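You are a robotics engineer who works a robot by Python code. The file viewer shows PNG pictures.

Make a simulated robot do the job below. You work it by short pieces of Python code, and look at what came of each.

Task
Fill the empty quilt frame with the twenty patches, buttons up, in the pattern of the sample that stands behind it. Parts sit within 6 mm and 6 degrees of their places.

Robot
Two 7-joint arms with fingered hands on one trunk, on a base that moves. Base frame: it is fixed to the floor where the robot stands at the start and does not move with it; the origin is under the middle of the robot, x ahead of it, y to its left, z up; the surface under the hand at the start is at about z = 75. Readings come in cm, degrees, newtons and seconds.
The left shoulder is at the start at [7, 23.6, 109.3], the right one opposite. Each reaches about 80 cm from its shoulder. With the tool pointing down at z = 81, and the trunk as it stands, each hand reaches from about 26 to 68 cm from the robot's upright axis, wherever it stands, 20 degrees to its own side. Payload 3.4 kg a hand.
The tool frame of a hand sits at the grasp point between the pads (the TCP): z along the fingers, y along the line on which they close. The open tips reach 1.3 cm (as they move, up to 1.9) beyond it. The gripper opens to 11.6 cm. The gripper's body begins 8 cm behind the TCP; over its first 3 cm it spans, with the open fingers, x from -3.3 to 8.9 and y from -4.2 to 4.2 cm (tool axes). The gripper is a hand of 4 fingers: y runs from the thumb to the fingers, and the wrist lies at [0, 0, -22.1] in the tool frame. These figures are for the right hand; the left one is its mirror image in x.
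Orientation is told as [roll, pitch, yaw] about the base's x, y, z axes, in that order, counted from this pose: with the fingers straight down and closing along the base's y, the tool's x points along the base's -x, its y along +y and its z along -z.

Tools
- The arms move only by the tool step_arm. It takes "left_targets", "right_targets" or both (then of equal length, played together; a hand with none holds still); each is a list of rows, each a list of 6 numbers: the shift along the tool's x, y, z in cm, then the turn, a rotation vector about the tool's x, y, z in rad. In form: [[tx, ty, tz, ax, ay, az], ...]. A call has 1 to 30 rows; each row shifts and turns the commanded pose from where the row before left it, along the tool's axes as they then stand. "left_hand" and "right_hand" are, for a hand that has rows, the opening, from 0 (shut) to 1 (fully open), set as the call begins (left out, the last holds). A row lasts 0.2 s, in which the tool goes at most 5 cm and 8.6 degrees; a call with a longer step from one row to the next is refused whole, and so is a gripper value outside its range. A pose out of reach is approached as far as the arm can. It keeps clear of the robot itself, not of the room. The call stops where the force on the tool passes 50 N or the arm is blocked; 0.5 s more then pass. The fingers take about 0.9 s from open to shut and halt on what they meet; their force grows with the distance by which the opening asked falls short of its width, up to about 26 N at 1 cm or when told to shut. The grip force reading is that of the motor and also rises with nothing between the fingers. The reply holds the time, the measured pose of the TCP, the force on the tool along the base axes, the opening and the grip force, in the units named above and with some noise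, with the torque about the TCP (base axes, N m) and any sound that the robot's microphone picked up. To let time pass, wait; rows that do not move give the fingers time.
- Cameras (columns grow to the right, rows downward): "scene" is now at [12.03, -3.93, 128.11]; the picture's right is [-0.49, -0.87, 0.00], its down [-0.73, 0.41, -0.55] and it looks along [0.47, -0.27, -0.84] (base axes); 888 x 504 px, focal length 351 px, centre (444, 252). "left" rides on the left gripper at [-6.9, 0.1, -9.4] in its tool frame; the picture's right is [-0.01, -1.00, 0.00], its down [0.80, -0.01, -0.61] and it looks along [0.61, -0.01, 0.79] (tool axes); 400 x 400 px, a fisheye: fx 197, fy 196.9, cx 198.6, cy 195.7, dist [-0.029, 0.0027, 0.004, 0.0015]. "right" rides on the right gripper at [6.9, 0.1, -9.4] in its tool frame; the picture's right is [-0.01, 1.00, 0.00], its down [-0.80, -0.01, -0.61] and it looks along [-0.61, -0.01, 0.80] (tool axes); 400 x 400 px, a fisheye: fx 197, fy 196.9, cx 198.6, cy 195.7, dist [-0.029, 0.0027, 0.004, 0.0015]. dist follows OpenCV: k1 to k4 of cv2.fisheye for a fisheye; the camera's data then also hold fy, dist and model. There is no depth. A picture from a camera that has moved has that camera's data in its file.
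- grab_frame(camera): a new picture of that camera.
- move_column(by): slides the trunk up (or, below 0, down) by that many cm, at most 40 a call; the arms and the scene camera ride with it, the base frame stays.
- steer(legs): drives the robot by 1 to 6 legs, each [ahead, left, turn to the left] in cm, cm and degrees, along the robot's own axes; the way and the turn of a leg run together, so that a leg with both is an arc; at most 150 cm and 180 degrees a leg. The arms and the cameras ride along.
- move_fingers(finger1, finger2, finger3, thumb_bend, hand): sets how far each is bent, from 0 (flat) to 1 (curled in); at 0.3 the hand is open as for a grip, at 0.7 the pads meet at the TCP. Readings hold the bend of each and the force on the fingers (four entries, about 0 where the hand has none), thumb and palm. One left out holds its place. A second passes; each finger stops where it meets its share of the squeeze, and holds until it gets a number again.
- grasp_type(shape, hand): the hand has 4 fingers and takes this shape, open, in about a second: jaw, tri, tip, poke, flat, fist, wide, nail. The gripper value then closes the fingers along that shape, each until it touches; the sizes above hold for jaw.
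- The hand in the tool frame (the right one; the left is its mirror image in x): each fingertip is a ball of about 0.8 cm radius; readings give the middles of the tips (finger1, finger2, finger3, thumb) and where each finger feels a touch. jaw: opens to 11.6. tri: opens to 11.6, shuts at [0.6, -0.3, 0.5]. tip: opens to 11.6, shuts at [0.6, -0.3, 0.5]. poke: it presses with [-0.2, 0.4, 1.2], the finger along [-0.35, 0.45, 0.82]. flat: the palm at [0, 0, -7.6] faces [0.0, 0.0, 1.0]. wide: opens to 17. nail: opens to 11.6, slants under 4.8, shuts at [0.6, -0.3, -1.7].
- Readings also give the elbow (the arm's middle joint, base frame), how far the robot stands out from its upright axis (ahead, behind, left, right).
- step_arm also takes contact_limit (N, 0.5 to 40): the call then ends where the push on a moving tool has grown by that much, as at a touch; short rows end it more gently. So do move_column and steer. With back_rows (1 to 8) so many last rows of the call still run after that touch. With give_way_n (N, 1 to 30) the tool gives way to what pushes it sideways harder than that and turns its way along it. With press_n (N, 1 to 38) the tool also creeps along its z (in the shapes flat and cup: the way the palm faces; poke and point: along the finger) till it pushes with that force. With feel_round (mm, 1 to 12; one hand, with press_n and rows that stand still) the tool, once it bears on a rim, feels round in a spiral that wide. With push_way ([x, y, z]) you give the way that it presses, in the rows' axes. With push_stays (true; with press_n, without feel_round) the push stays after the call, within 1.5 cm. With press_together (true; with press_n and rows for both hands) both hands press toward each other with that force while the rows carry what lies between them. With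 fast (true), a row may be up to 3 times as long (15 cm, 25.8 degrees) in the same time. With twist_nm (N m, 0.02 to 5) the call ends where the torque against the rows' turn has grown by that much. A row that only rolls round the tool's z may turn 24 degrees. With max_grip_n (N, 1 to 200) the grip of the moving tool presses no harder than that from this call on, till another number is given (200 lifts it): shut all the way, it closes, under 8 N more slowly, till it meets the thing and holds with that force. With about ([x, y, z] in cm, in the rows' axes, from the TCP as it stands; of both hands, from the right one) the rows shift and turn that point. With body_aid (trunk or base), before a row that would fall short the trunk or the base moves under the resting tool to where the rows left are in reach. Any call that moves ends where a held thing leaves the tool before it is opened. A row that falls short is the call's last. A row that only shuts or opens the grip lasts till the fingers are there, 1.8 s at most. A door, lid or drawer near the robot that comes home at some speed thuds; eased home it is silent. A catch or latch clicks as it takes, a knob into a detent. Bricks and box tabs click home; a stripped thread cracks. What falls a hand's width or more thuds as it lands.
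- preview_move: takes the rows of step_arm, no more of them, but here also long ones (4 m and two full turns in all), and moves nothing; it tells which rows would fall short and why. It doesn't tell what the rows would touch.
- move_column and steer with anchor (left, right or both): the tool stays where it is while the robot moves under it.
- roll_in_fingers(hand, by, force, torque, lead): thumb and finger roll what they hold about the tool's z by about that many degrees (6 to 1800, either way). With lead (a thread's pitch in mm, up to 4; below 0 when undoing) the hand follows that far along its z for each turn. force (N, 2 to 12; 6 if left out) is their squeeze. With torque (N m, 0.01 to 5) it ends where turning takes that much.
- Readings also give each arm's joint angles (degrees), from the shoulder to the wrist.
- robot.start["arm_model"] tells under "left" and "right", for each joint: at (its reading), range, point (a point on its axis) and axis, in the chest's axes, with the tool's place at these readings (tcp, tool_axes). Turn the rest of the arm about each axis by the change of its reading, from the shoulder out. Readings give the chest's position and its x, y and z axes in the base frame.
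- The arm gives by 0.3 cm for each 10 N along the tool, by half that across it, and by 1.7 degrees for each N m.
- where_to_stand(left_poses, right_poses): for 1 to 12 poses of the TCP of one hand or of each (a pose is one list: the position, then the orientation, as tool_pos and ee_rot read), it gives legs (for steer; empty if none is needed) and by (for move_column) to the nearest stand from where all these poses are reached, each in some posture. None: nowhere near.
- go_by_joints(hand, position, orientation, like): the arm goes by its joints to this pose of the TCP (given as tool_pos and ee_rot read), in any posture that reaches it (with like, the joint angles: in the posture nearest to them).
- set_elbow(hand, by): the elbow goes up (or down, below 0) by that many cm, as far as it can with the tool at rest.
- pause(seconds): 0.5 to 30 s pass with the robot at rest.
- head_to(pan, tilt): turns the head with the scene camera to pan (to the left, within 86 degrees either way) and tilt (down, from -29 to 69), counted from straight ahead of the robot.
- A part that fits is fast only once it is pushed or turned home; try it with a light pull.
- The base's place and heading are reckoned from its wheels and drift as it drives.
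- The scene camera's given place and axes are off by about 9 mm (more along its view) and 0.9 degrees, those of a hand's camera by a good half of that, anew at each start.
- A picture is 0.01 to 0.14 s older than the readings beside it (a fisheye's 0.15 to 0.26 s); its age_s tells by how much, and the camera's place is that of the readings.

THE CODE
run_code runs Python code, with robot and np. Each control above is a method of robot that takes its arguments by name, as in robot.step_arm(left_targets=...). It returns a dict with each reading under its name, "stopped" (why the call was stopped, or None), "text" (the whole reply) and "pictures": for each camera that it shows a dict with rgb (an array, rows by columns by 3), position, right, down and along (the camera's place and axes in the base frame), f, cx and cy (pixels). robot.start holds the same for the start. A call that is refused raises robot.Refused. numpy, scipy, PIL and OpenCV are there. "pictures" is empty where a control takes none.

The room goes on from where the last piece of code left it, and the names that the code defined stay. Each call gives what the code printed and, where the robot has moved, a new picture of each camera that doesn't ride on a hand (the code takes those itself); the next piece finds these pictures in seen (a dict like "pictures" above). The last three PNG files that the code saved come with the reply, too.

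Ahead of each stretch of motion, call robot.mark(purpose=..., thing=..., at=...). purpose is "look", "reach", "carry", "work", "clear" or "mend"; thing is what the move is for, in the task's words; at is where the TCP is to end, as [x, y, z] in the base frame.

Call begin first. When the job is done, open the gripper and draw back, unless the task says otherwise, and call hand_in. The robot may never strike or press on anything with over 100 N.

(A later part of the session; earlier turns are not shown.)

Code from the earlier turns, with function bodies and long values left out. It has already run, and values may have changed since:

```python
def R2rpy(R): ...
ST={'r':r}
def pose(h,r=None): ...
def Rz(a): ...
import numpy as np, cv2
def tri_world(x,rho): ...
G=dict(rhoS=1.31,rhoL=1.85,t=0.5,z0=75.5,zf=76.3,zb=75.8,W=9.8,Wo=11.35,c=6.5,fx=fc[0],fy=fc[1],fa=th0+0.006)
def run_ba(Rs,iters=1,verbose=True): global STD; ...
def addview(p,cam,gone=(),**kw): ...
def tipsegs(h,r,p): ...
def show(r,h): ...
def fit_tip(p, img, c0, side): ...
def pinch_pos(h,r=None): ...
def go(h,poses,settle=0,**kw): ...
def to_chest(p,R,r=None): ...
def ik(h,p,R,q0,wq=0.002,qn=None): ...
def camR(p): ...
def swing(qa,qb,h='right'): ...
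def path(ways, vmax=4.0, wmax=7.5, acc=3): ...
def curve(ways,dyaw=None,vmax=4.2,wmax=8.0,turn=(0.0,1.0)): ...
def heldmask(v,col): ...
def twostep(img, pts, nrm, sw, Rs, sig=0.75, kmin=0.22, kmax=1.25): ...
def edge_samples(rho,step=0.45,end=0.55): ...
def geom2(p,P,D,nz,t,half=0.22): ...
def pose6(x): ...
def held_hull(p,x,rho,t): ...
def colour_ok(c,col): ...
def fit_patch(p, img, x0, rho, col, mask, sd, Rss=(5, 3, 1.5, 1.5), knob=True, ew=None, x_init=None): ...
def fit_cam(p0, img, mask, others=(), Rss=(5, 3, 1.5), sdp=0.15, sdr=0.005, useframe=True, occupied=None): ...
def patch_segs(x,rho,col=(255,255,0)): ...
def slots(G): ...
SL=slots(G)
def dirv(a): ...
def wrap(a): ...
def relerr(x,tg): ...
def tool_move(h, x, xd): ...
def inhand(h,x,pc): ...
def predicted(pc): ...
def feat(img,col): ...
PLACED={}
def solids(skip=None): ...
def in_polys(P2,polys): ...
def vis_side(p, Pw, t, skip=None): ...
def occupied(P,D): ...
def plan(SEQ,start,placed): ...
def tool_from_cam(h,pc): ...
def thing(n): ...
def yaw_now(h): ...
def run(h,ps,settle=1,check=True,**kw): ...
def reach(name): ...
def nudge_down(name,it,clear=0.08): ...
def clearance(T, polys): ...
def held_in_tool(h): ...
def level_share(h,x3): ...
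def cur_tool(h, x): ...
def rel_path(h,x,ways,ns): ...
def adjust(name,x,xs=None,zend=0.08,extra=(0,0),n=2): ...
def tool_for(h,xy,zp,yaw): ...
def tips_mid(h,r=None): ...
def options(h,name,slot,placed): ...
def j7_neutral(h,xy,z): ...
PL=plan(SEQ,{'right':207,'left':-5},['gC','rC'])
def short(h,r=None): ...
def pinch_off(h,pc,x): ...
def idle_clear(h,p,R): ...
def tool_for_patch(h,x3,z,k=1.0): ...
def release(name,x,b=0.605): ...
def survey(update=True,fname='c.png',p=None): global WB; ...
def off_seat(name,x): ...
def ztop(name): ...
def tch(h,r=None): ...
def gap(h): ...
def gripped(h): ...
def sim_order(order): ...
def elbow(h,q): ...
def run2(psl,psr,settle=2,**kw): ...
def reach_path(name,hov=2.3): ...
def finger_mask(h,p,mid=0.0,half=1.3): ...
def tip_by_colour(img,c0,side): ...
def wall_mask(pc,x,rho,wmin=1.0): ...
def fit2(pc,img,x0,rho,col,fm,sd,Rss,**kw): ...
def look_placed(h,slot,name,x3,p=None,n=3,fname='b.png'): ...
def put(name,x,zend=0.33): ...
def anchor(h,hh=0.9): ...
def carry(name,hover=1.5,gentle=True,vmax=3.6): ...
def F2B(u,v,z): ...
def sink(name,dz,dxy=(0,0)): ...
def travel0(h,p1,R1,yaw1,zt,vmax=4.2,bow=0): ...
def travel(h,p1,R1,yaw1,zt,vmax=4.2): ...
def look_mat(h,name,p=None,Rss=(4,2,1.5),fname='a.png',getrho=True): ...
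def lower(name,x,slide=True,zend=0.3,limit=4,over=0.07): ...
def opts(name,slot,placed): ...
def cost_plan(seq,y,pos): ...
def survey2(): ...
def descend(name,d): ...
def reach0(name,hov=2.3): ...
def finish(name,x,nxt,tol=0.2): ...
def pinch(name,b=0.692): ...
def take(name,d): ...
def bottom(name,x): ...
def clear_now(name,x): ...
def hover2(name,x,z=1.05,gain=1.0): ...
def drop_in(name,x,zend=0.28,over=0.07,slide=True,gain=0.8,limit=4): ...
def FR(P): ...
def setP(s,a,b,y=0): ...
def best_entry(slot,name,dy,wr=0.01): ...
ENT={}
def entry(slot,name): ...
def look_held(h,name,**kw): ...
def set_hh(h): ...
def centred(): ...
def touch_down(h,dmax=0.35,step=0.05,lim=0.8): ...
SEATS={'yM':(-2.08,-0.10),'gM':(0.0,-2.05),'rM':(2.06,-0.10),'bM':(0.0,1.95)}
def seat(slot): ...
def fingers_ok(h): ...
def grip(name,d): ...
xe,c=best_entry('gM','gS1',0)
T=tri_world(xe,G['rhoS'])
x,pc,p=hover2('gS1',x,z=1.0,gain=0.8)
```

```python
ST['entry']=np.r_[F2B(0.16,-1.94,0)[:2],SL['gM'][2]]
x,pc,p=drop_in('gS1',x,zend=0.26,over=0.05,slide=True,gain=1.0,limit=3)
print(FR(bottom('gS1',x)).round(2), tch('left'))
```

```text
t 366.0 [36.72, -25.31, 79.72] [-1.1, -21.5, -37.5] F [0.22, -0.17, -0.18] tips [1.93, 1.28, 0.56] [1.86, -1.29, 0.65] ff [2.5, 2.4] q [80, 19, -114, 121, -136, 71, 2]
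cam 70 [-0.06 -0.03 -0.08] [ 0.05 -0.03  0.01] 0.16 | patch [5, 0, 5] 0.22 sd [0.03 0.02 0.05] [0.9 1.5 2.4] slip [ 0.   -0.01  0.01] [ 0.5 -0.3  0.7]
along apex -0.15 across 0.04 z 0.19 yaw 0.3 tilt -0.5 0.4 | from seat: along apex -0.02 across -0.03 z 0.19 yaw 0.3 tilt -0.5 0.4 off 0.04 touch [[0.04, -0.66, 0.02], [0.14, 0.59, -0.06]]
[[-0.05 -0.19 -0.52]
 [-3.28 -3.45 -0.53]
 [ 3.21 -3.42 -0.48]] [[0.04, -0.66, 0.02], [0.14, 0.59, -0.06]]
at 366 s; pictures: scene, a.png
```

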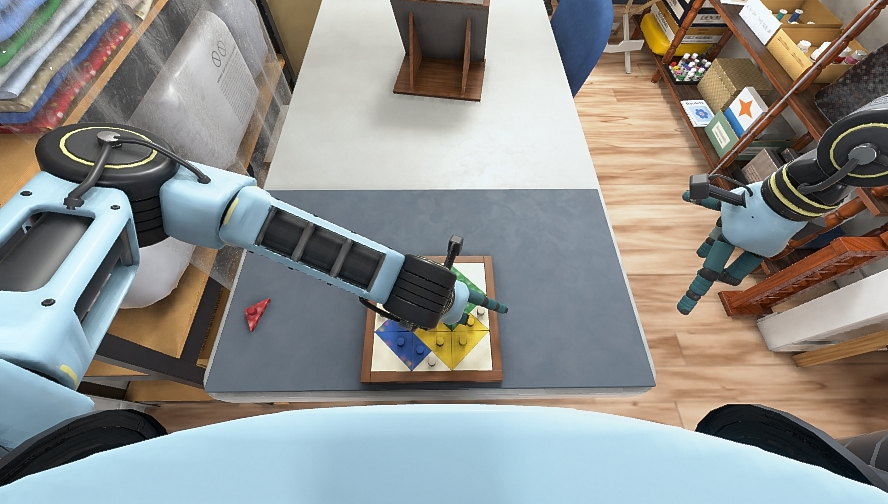

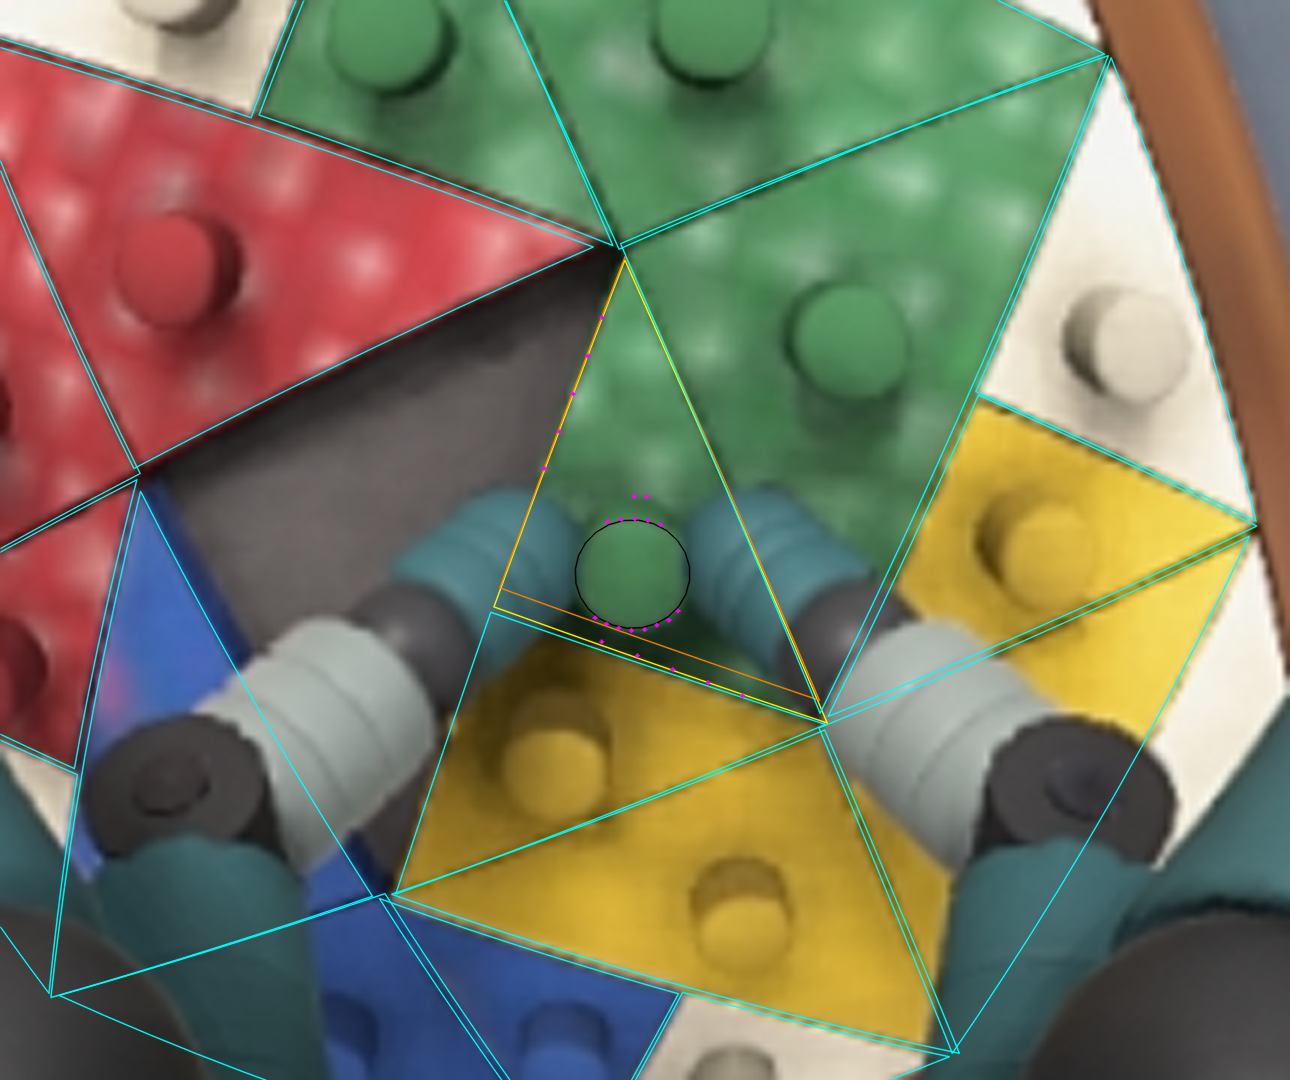

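```python
print(PL['rS2'],PL['bS1'],ST['yaw_left'])
x,pc,p,d=finish('gS1',x,'rS2')
print(d, fingers_ok('left'))
```

```text
('left', 'rM', np.float64(-110.36524991291844), np.float64(-4.258014543564968), 10) ('left', 'bM', np.float64(-89.82600472470972), np.float64(75.74198545643502), 0) -39.00968784515629
t 367.2 [36.71, -25.34, 79.71] [-1.1, -21.5, -37.5] F [0.11, 0.0, -0.13] tips [1.93, 1.9, 0.55] [1.92, -1.81, 0.51] ff [0.0, 0.1] q [80, 18, -114, 121, -136, 71, 2]
placed: cam 70 0.18 | patch [7, 0, 5] 0.15 along apex -0.16 across 0.12 z -0.00 yaw 1.4 tilt -0.3 0.1
t 371.1 [43.82, 7.12, 79.91] [0.3, -12.1, -110.1] F [0.13, -0.07, -0.36] tips [1.93, 1.9, 0.55] [1.85, -1.92, 0.52] ff [0.0, 0.0] q [94, 88, -124, 123, -96, 58, -152]
aim [43.93  6.92 79.82] 11 rows; elbow [ 18.2  37.4 115.1]
cam 11 [0.03 0.07 0.02] 0.09 | patch [6, 12, 5] 0.16 moved [-0.05 -0.05] 0.1 rho 1.345 | from pinch [ 0.23  0.29 -2.43]
survey cam 159 [-0.09 -0.03 -0.14] 0.14
gC [0, 18, 1] [-0.07 0.01 0.3] was [-0.02 0.03 0.5]
rC [0, 18, 0] [-0.02 0.01 0.2] was [-0.03 0.01 -0.1]
yC [0, 18, 0] [-0.04 0.04 -0.1] was [0.00 0.04 -0.2]
bC [2, 15, 1] [0.02 -0.11 -0.2] was [0.02 -0.11 0.0]
wT [8, 8, 8] [-0.03 0.02 -0.3] was [-0.04 0.03 -0.4]
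gs [8, 0, 5] [-0.19 -0.20 -0.2] was [-0.09 -0.03 -0.7]
rE [12, 18, 0] [0.02 -0.22 -0.0] was [-0.00 -0.17 0.0]
wR [8, 12, 8] [-0.09 -0.03 0.1] was [-0.08 -0.04 0.0]
wB [8, 12, 8] [-0.06 0.01 0.2] was [-0.05 0.04 0.3]
bs [8, 3, 8] [-0.19 -0.13 0.2] was [-0.08 -0.08 0.0]
yE [0, 18, 0] [0.01 -0.13 0.2] was [-0.00 -0.13 0.2]
wL [8, 12, 8] [-0.08 -0.08 0.3] was [-0.07 -0.05 0.5]
ys [8, 0, 6] [-0.00 -0.05 0.2] was [0.01 -0.12 -0.3]
rs [8, 0, 8] [-0.09 -0.08 -0.1] was [-0.04 -0.08 -0.3]
gE [0, 18, 0] [-0.02 -0.11 -0.2] was [-0.01 -0.11 -0.3]
bE [12, 16, 0] [0.04 -0.21 0.5] was [-0.01 -0.15 0.2]
yM [6, 0, 7] [-0.08 -0.17 0.8] was [-0.12 -0.13 1.0]
gM [8, 0, 6] [-0.19 0.04 1.4] was [-0.16 0.12 1.4]
[ 0.19466387 -0.31682747 -2.42839649] True
at 371 s; pictures: scene, b.png, a.png, c.png
```

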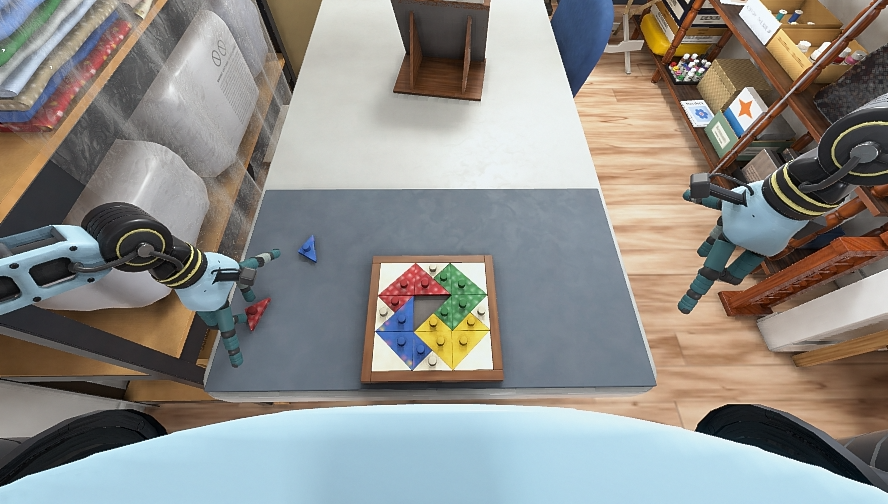

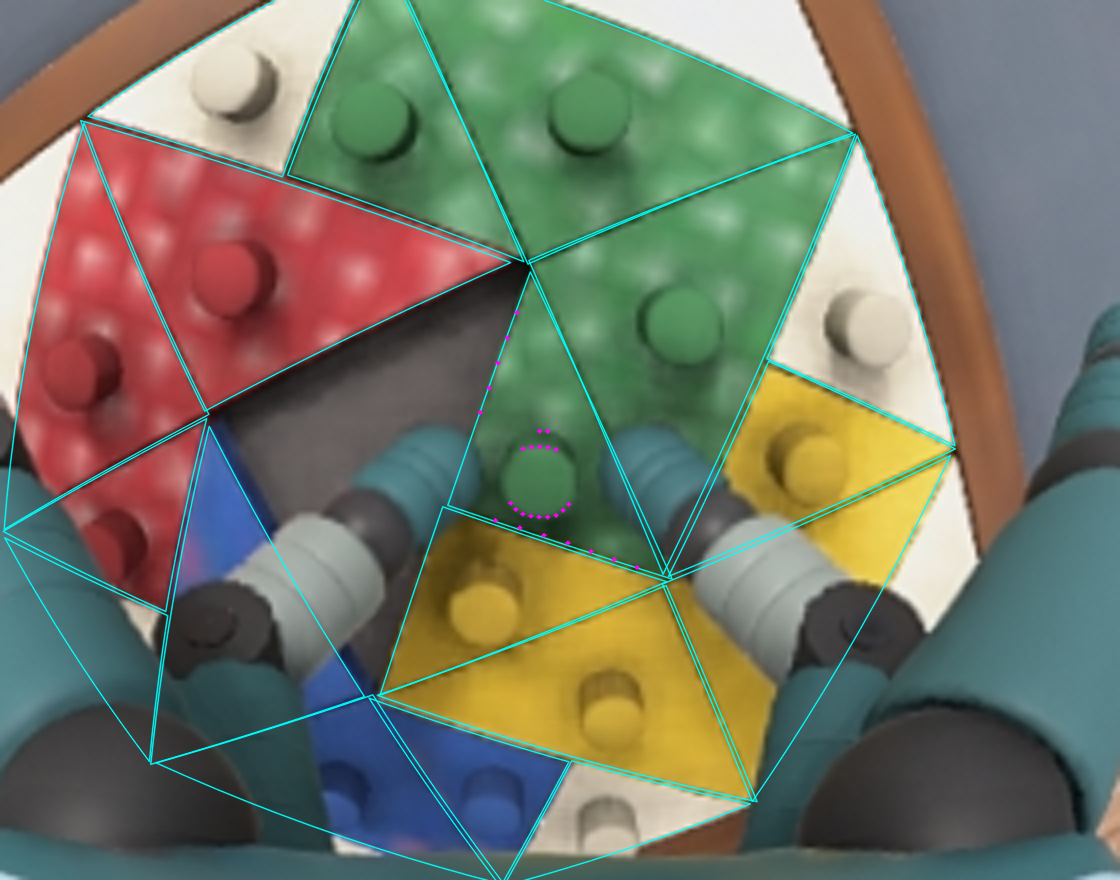

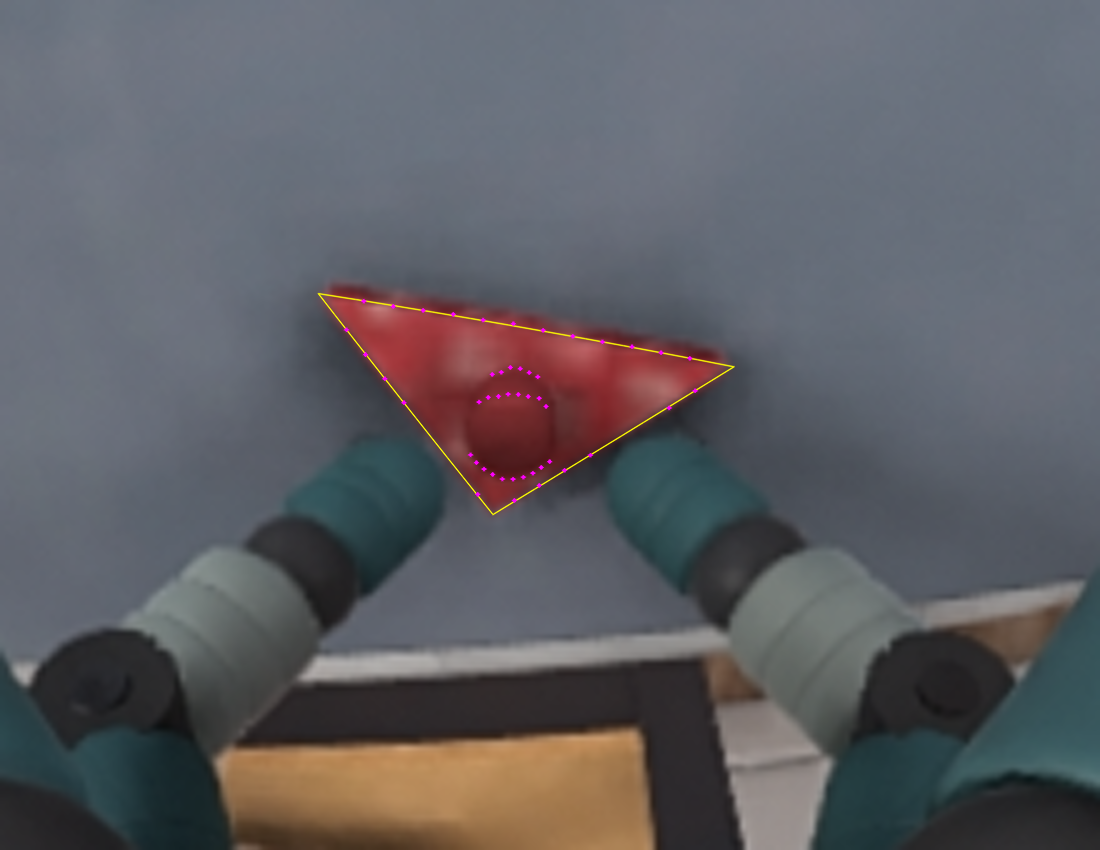

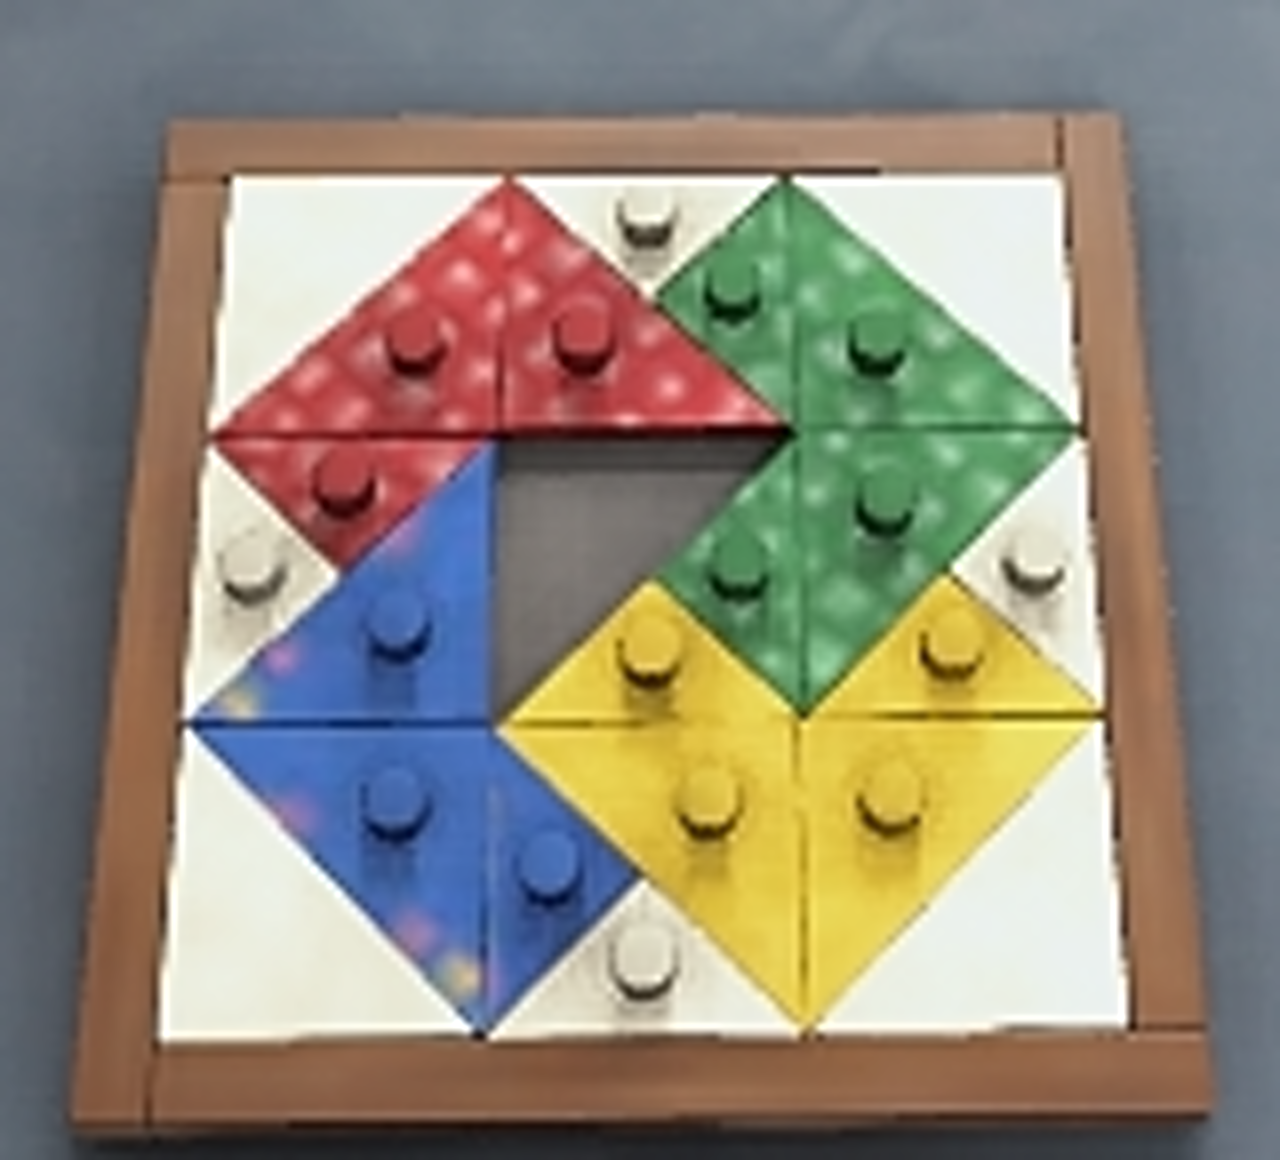

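```python
def grip(name,d):
    h=PL[name][0]
    assert ST['fitok'] and np.linalg.norm(d[:2])<0.7 and fingers_ok(h)
    x,pc,p,d=descend(name,d); it=ST['it']
    if abs(it[1])>0.28 or abs(it[0])>0.3 or it[2]<-1.45:
        assert ST['fitok']; x,pc,p,d=descend(name,d); it=ST['it']
    assert ST['fitok'] and abs(it[1])<0.3 and abs(it[0])<0.3 and it[2]>-1.45
    r=ST['r']=robot.move_fingers(finger2=0.657,finger3=0.657,hand=h); short(h); print('touch',tch(h))
    p0,Ra=pose(h); dx=Rz(R2rpy(Ra)[2])@np.array([it[0] if abs(it[0])>0.06 else 0,0,0]); gapz=-it[2]-1.04
    if not(tch(h) and any(t and t[2]>0.4 for t in tch(h))) and gapz>-0.03:
        zs=[z for z in (gapz-0.06,gapz-0.02,gapz+0.02,gapz+0.05) if z>0.01]
        r=run(h,[(p0,Ra)]+[(p0+dx-[0,0,z],Ra) for z in zs],settle=1,check=False,contact_limit=0.9); short(h); print('touch',tch(h),'went',round(p0[2]-pose(h)[0][2],2))
    r=ST['r']=robot.move_fingers(finger2=0.692,finger3=0.692,hand=h); short(h); print('touch',tch(h),'gap',round(gap(h),2))
    out=look_mat(h,name,Rss=(5,3,1.5),getrho=False); f=np.array(ST['r'][h+'_fingertips']); print('tip heights',(-ST['it'][2]-(f[1:3,2]-0.5)).round(2)); set_hh(h)
    return out
x,pc,p,d=grip('rS2',d)
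print(ST['it'], ST['hh'])
SEATS['rM']=(2.08,-0.14)
for dy in (0,-4,4):
    xe,c=best_entry('rM','rS2',dy); print(dy, FR(np.r_[xe[:2],0][None])[0,:2].round(2), round(c,2))
```

```text
t 372.4 [43.94, 6.76, 78.5] [0.4, -12.2, -110.0] F [0.02, -0.46, -0.02] tips [1.93, 1.9, 0.55] [1.85, -1.92, 0.52] ff [0.0, 0.0] q [92, 86, -124, 121, -96, 56, -151]
cam 11 [-0.01  0.06 -0.01] 0.03 | patch [3, 12, 4] 0.23 moved [-0.05  0.03] 0.0 rho 1.345 | from pinch [-0.08 -0.07 -1.14]
t 373.3 [43.93, 6.76, 78.48] [0.3, -12.1, -110.0] F [-0.01, -0.08, 0.0] tips [1.9, 1.52, 0.49] [1.95, -1.61, 0.51] ff [0.1, 0.1] q [92, 85, -124, 121, -96, 56, -151]
touch None
STOPPED stopped in row 3 (left hand): the force on the tool changed by as much as was asked; the commanded pose now lies on the row's line, as far along as the tool got
t 374.5 [44.02, 6.73, 78.49] [0.3, -12.1, -110.0] F [-0.1, -0.4, 0.2] tips [1.9, 1.52, 0.49] [1.91, -1.39, 0.49] ff [0.1, 0.1] q [92, 85, -124, 121, -96, 56, -151]
touch None went -0.01
t 375.6 [44.1, 6.81, 78.68] [0.3, -12.1, -110.0] F [-0.37, 0.08, 1.65] tips [1.93, 1.27, 0.63] [1.9, -1.32, 0.57] ff [3.2, 5.7] q [92, 86, -124, 121, -96, 56, -151]
touch [[-0.06, -0.58, -0.05], [0.2, 0.17, 0.56]] gap 2.59
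cam 11 [0.07 0.08 0.05] 0.13 | patch [2, 12, 4] 0.14 moved [ 0.22 -0.08] -0.3 rho 1.345 | from pinch [-0.02  0.1  -1.15]
tip heights [1.02 1.08]
hh 1.05
[-0.01738779  0.1045044  -1.15169567] 1.0536956657880825
0 [1.85 0.06] 0.15
-4 [1.76 0.27] 0.03
4 [ 1.8  -0.02] 0.08
at 376 s; pictures: scene, a.png
```

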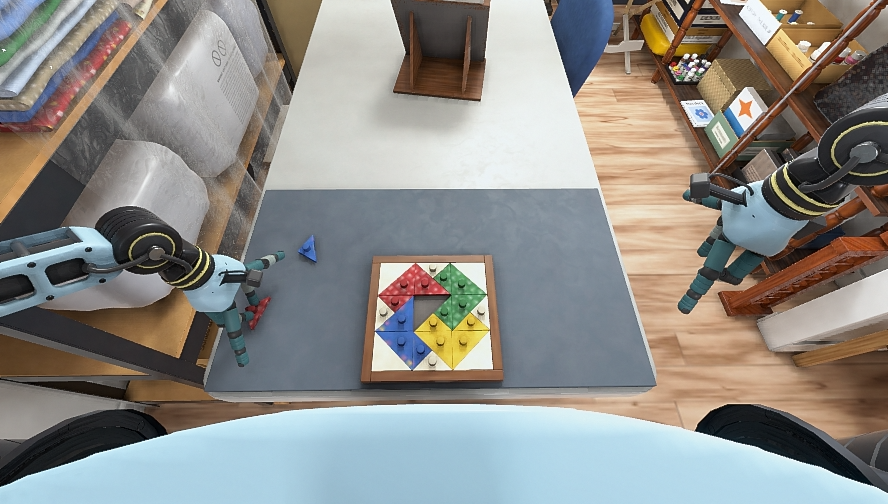

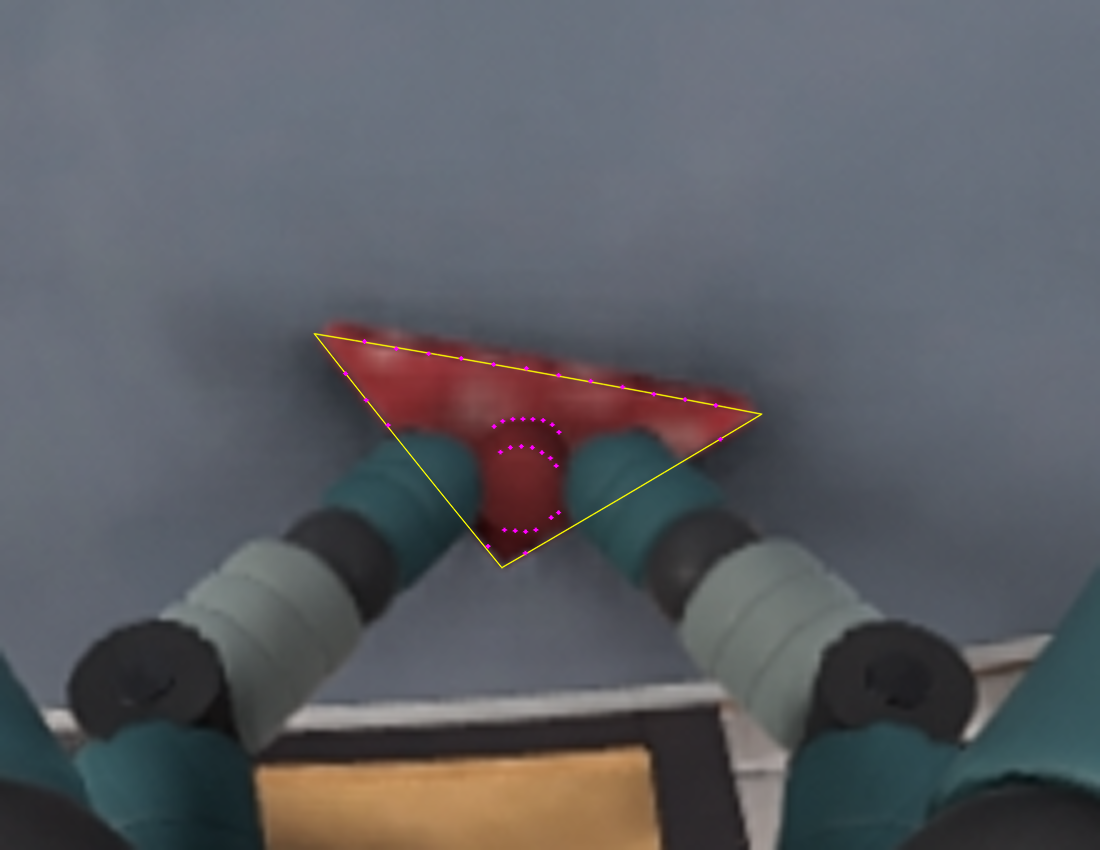

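```python
ENT['rM']=best_entry('rM','rS2',0)
ST['hh']=1.0
x,pc,p=carry('rS2',hover=1.35,vmax=3.0)
print(clear_now('rS2',x), FR(bottom('rS2',x)).round(2), tch('left'))
```

```text
t 380.6 [39.32, -22.64, 81.0] [0.2, -11.7, -3.9] F [0.28, -0.41, 0.09] tips [1.91, 1.19, 0.56] [1.94, -1.4, 0.72] ff [2.4, 2.4] q [77, 20, -104, 114, -120, 82, 20]
aim [ 39.54 -22.83  80.81] 18 rows; entry offset [-0.06  0.08] 0 clear 0.15 level 1
cam 94 [ 0.04 -0.05  0.08] [ 0.06 -0.03  0.19] 0.21 | patch [2, 12, 4] 0.18 sd [0.02 0.02 0.05] [0.8 2.1 1.6] slip [ 0.   -0.07 -0.01] [-1.6 -6.7 -0.4]
along apex 0.19 across -0.10 z 1.46 yaw -2.0 tilt -6.7 -0.5 | from entry along apex 0.11 across -0.04 z 1.46 yaw -2.0 tilt -6.7 -0.5 in tool [2.13 0.04 1.61]
(0.07, array([0.78, 0.37, 1.13])) [[-0.16  0.25  0.78]
 [ 2.97 -3.08  0.37]
 [ 3.19  3.36  1.13]] [[-0.01, -0.69, 0.08], [-0.06, 0.58, -0.09]]
at 381 s; pictures: scene, a.png
```

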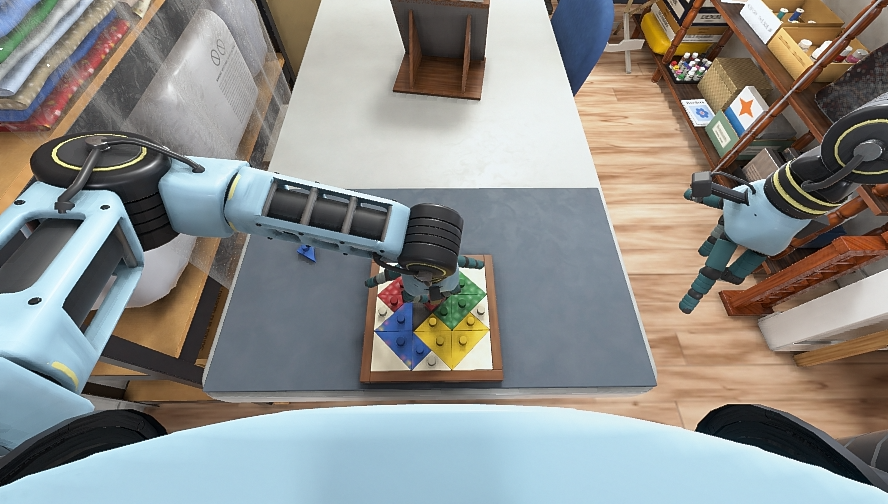

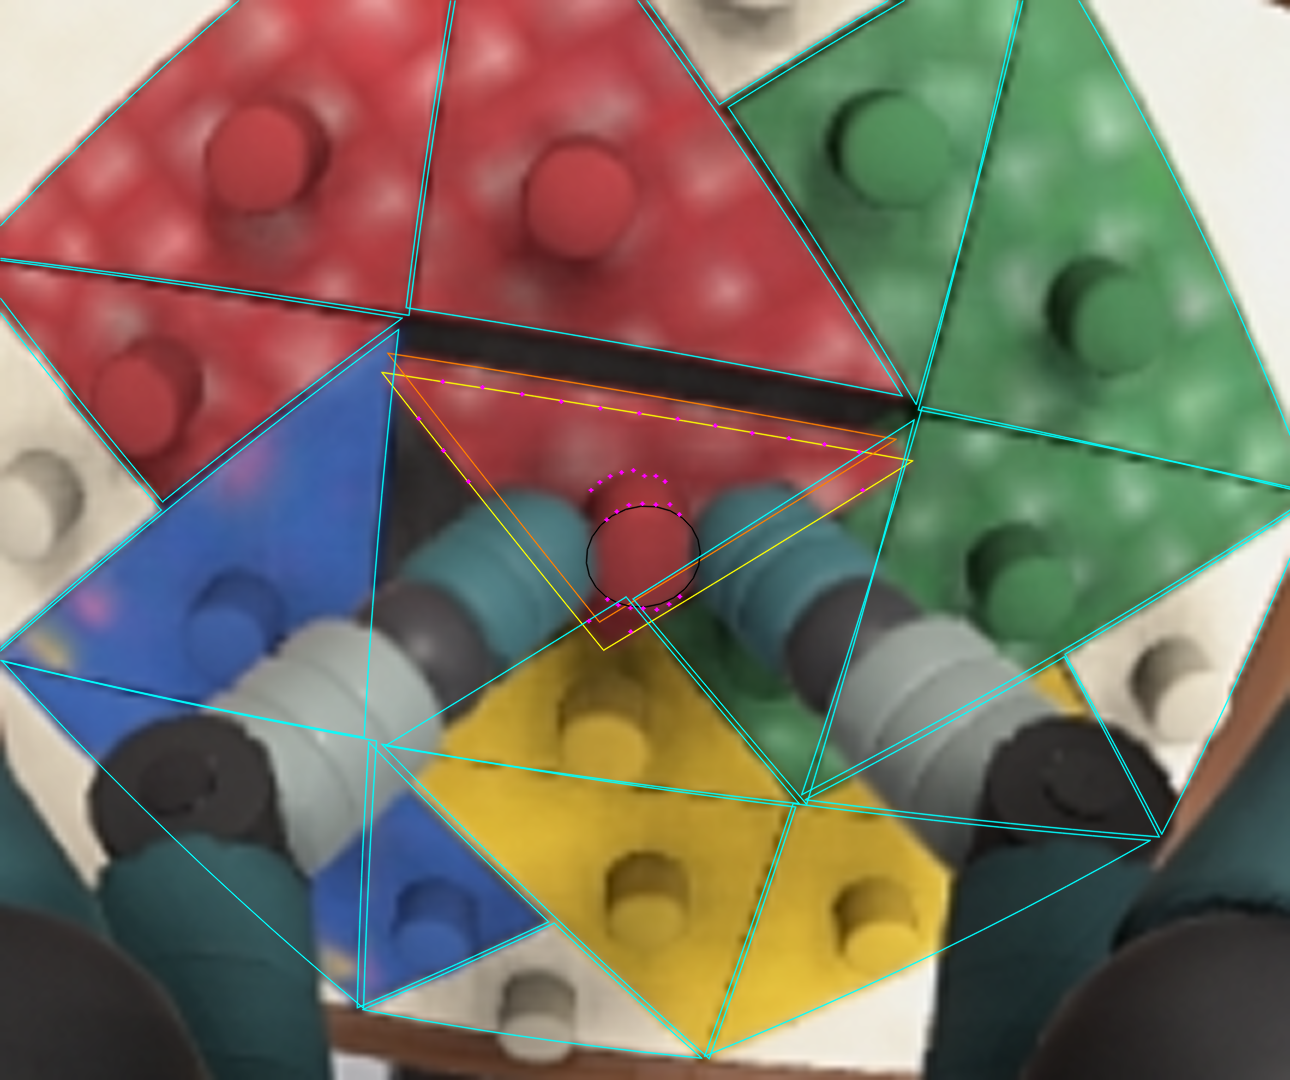

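```python
x,pc,p=hover2('rS2',x,z=1.02,gain=0.8)
print(FR(bottom('rS2',x)).round(2), tch('left'))
```

```text
t 381.8 [39.42, -22.52, 80.36] [-6.9, -10.6, -0.5] F [-0.16, -0.39, -0.12] tips [1.91, 1.19, 0.56] [1.94, -1.4, 0.72] ff [2.3, 2.3] q [76, 26, -105, 117, -124, 75, 22]
cam 96 [-0.   -0.01  0.08] [ 0.16 -0.1   0.17] 0.19 | patch [2, 12, 4] 0.1 sd [0.02 0.02 0.04] [0.7 1.5 1.1] slip [ 0.   -0.01 -0.01] [-0.1 -0.1  0.4]
from entry along apex 0.03 across -0.10 z 0.98 yaw -0.0 tilt 0.2 0.4 clear (0.06, array([0.27, 0.3 , 0.28]))
[[-0.07  0.16  0.27]
 [ 3.17 -3.09  0.3 ]
 [ 3.17  3.4   0.28]] [[-0.12, -0.72, -0.06], [-0.02, 0.49, -0.13]]
at 382 s; pictures: scene, a.png
```

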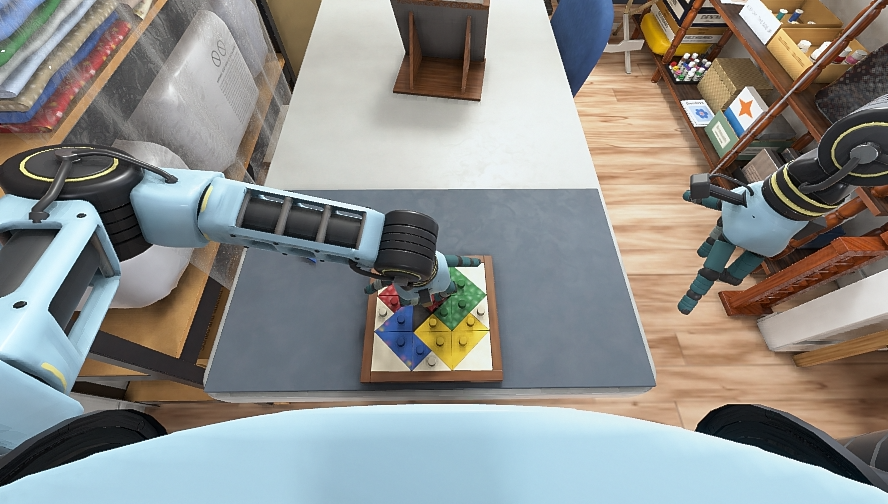

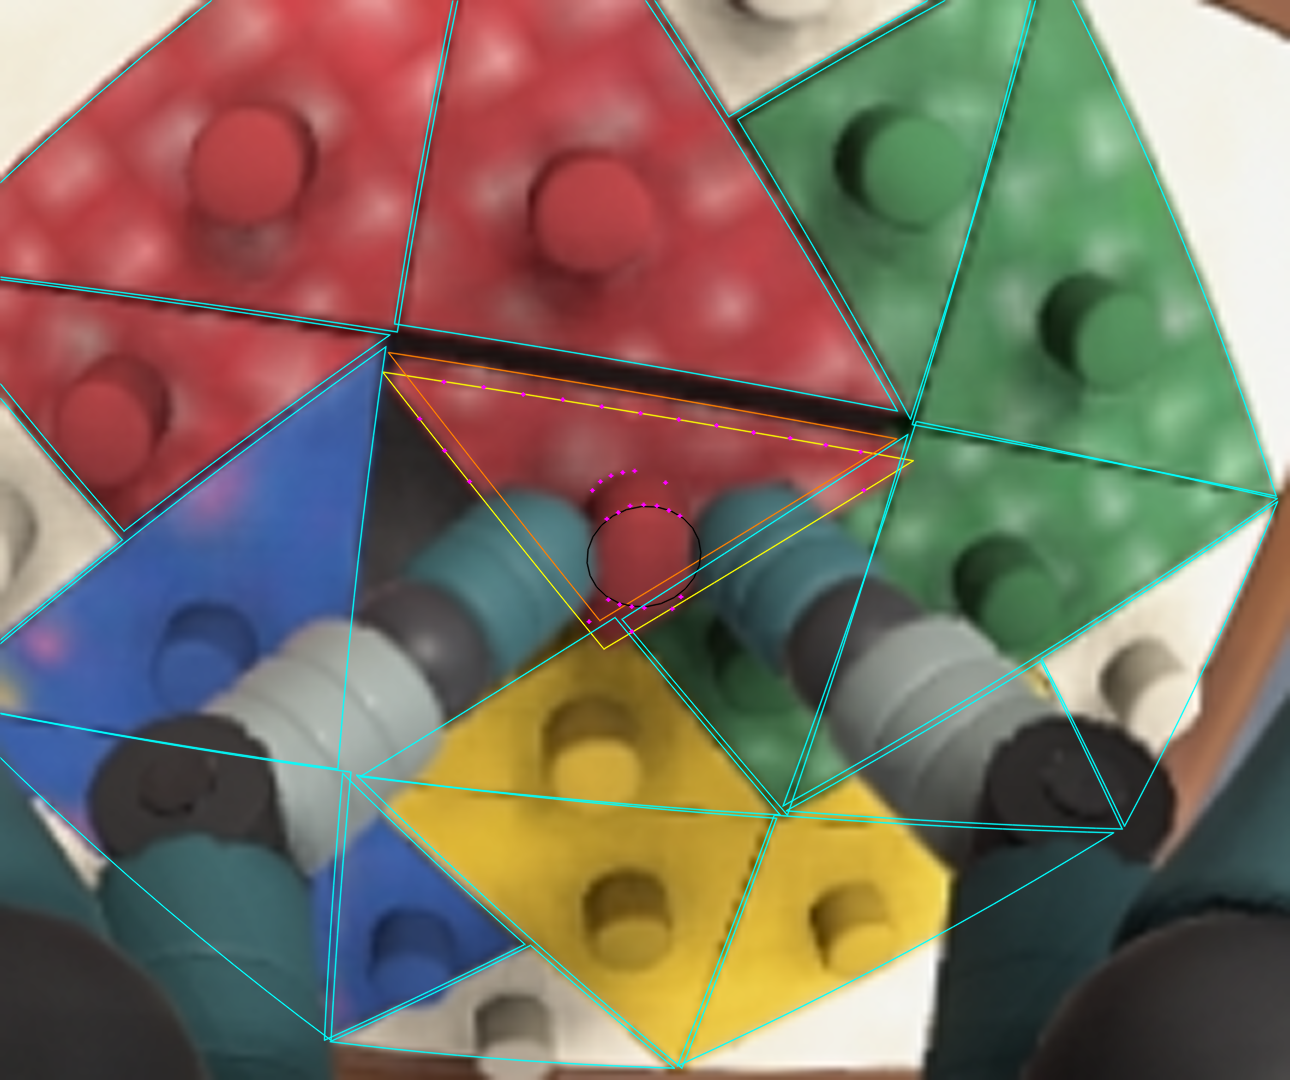

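```python
ST['entry']=np.r_[F2B(1.91,0.02,0)[:2],SL['rM'][2]]
x,pc,p=drop_in('rS2',x,zend=0.26,over=0.06,slide=True,gain=1.0,limit=3)
print(FR(bottom('rS2',x)).round(2), tch('left'))
```

```text
STOPPED stopped in row 6 (left hand): the force on the tool changed by as much as was asked; the commanded pose now lies on the row's line, as far along as the tool got
t 383.5 [39.59, -22.74, 79.62] [-6.4, -10.5, -0.6] F [-0.55, 1.14, 2.02] tips [1.91, 1.19, 0.56] [1.94, -1.4, 0.72] ff [2.4, 2.4] q [75, 24, -105, 116, -125, 75, 22]
cam 81 [ 0.07 -0.15 -0.01] [-0.02 -0.13  0.26] 0.2 | patch [2, 0, 3] 0.22 sd [0.03 0.03 0.05] [1.2 1.9 1.6] slip [ 0.02 -0.   -0.  ] [-1.7 -0.3  1.3]
along apex -0.03 across 0.16 z 0.15 yaw -1.8 tilt -0.5 1.5 | from seat: along apex 0.12 across 0.02 z 0.15 yaw -1.8 tilt -0.5 1.5 off 0.2 touch [[-0.07, -0.54, 0.03], [-0.05, 0.55, -0.12]]
[[ 0.08 -0.1  -0.59]
 [ 3.23 -3.44 -0.54]
 [ 3.42  3.05 -0.48]] [[-0.07, -0.54, 0.03], [-0.05, 0.55, -0.12]]
at 384 s; pictures: scene, a.png
```

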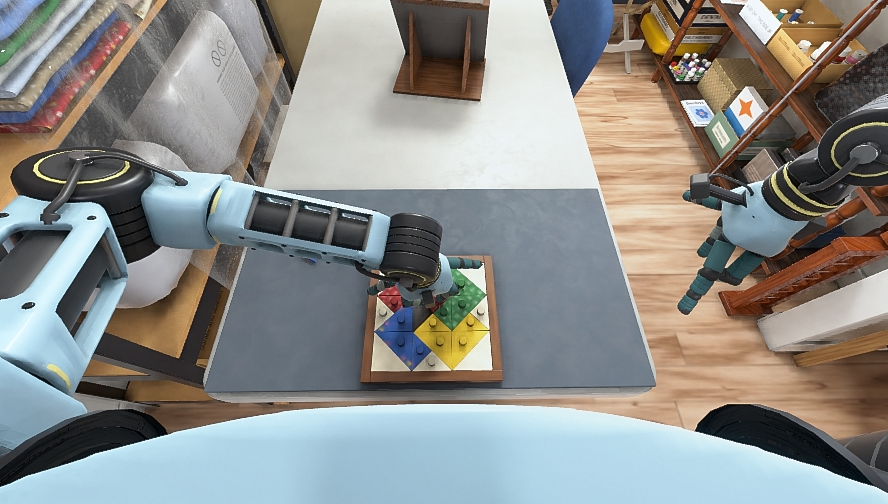

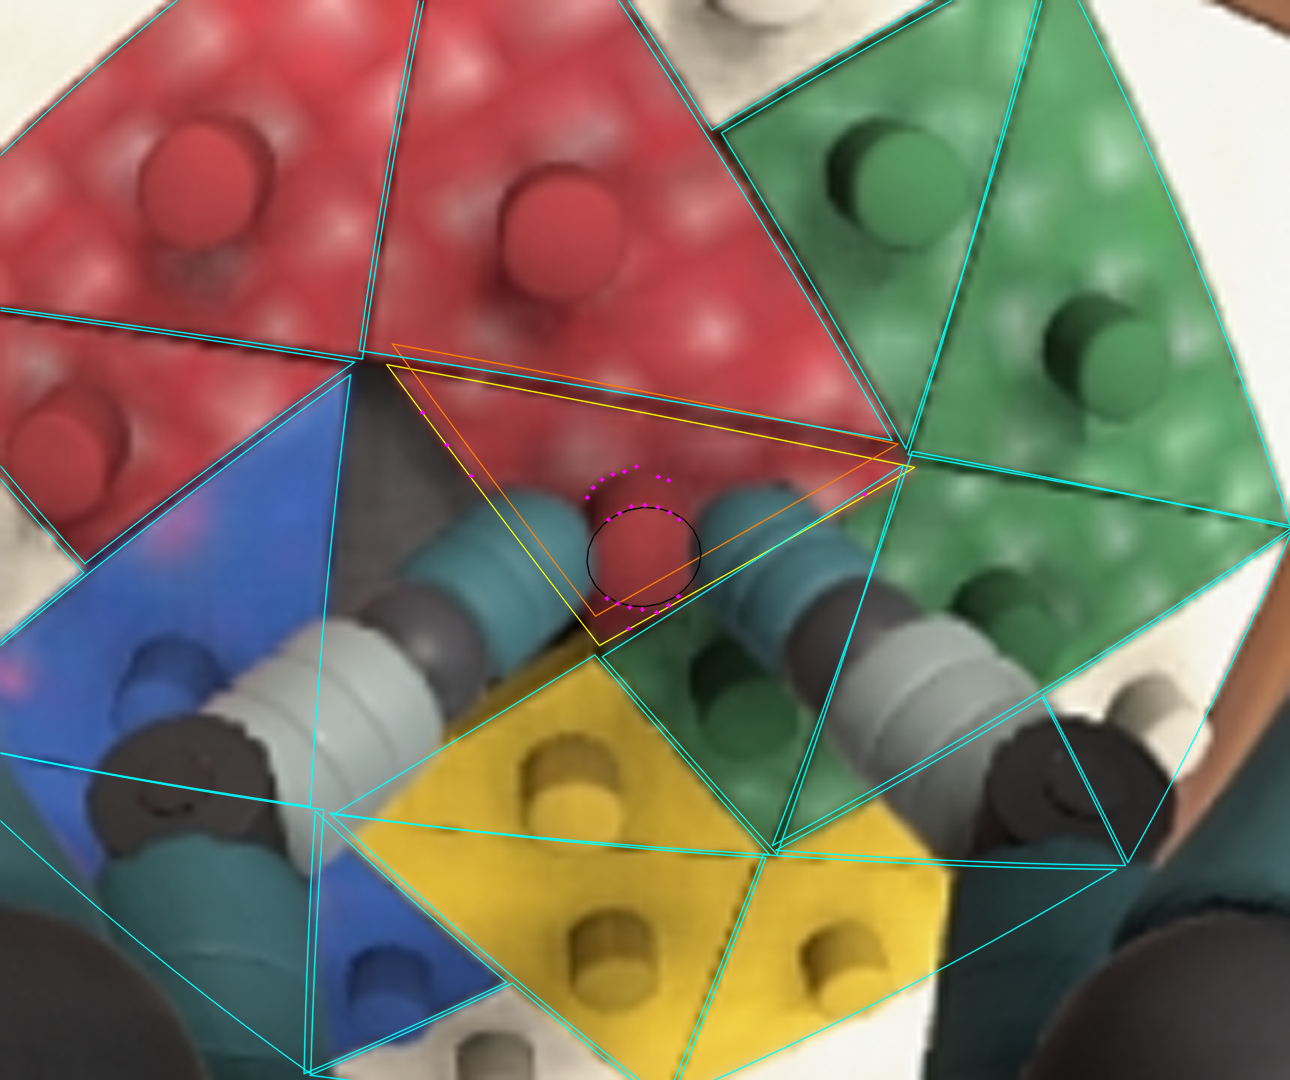

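```python
print(ST['r']['left_finger forces'],ST['r']['left_touch'],ST['r']['left_ft_torque'])
pc=robot.grab_frame(camera='left'); 
im=pc['pictures']['left']['rgb'] if 'pictures' in pc else pc['rgb']
from PIL import Image
Image.fromarray(im[90:290,110:310]).resize((1200,1200),Image.BICUBIC).save('a.png')
```

```text
[0.1, 2.4, 2.4, 0.1, 0.0, 0.0] [None, [1.84, 0.65, 0.59], [1.89, -0.85, 0.6], None] [0.03, -0.01, -0.02]
at 384 s; pictures: a.png
```

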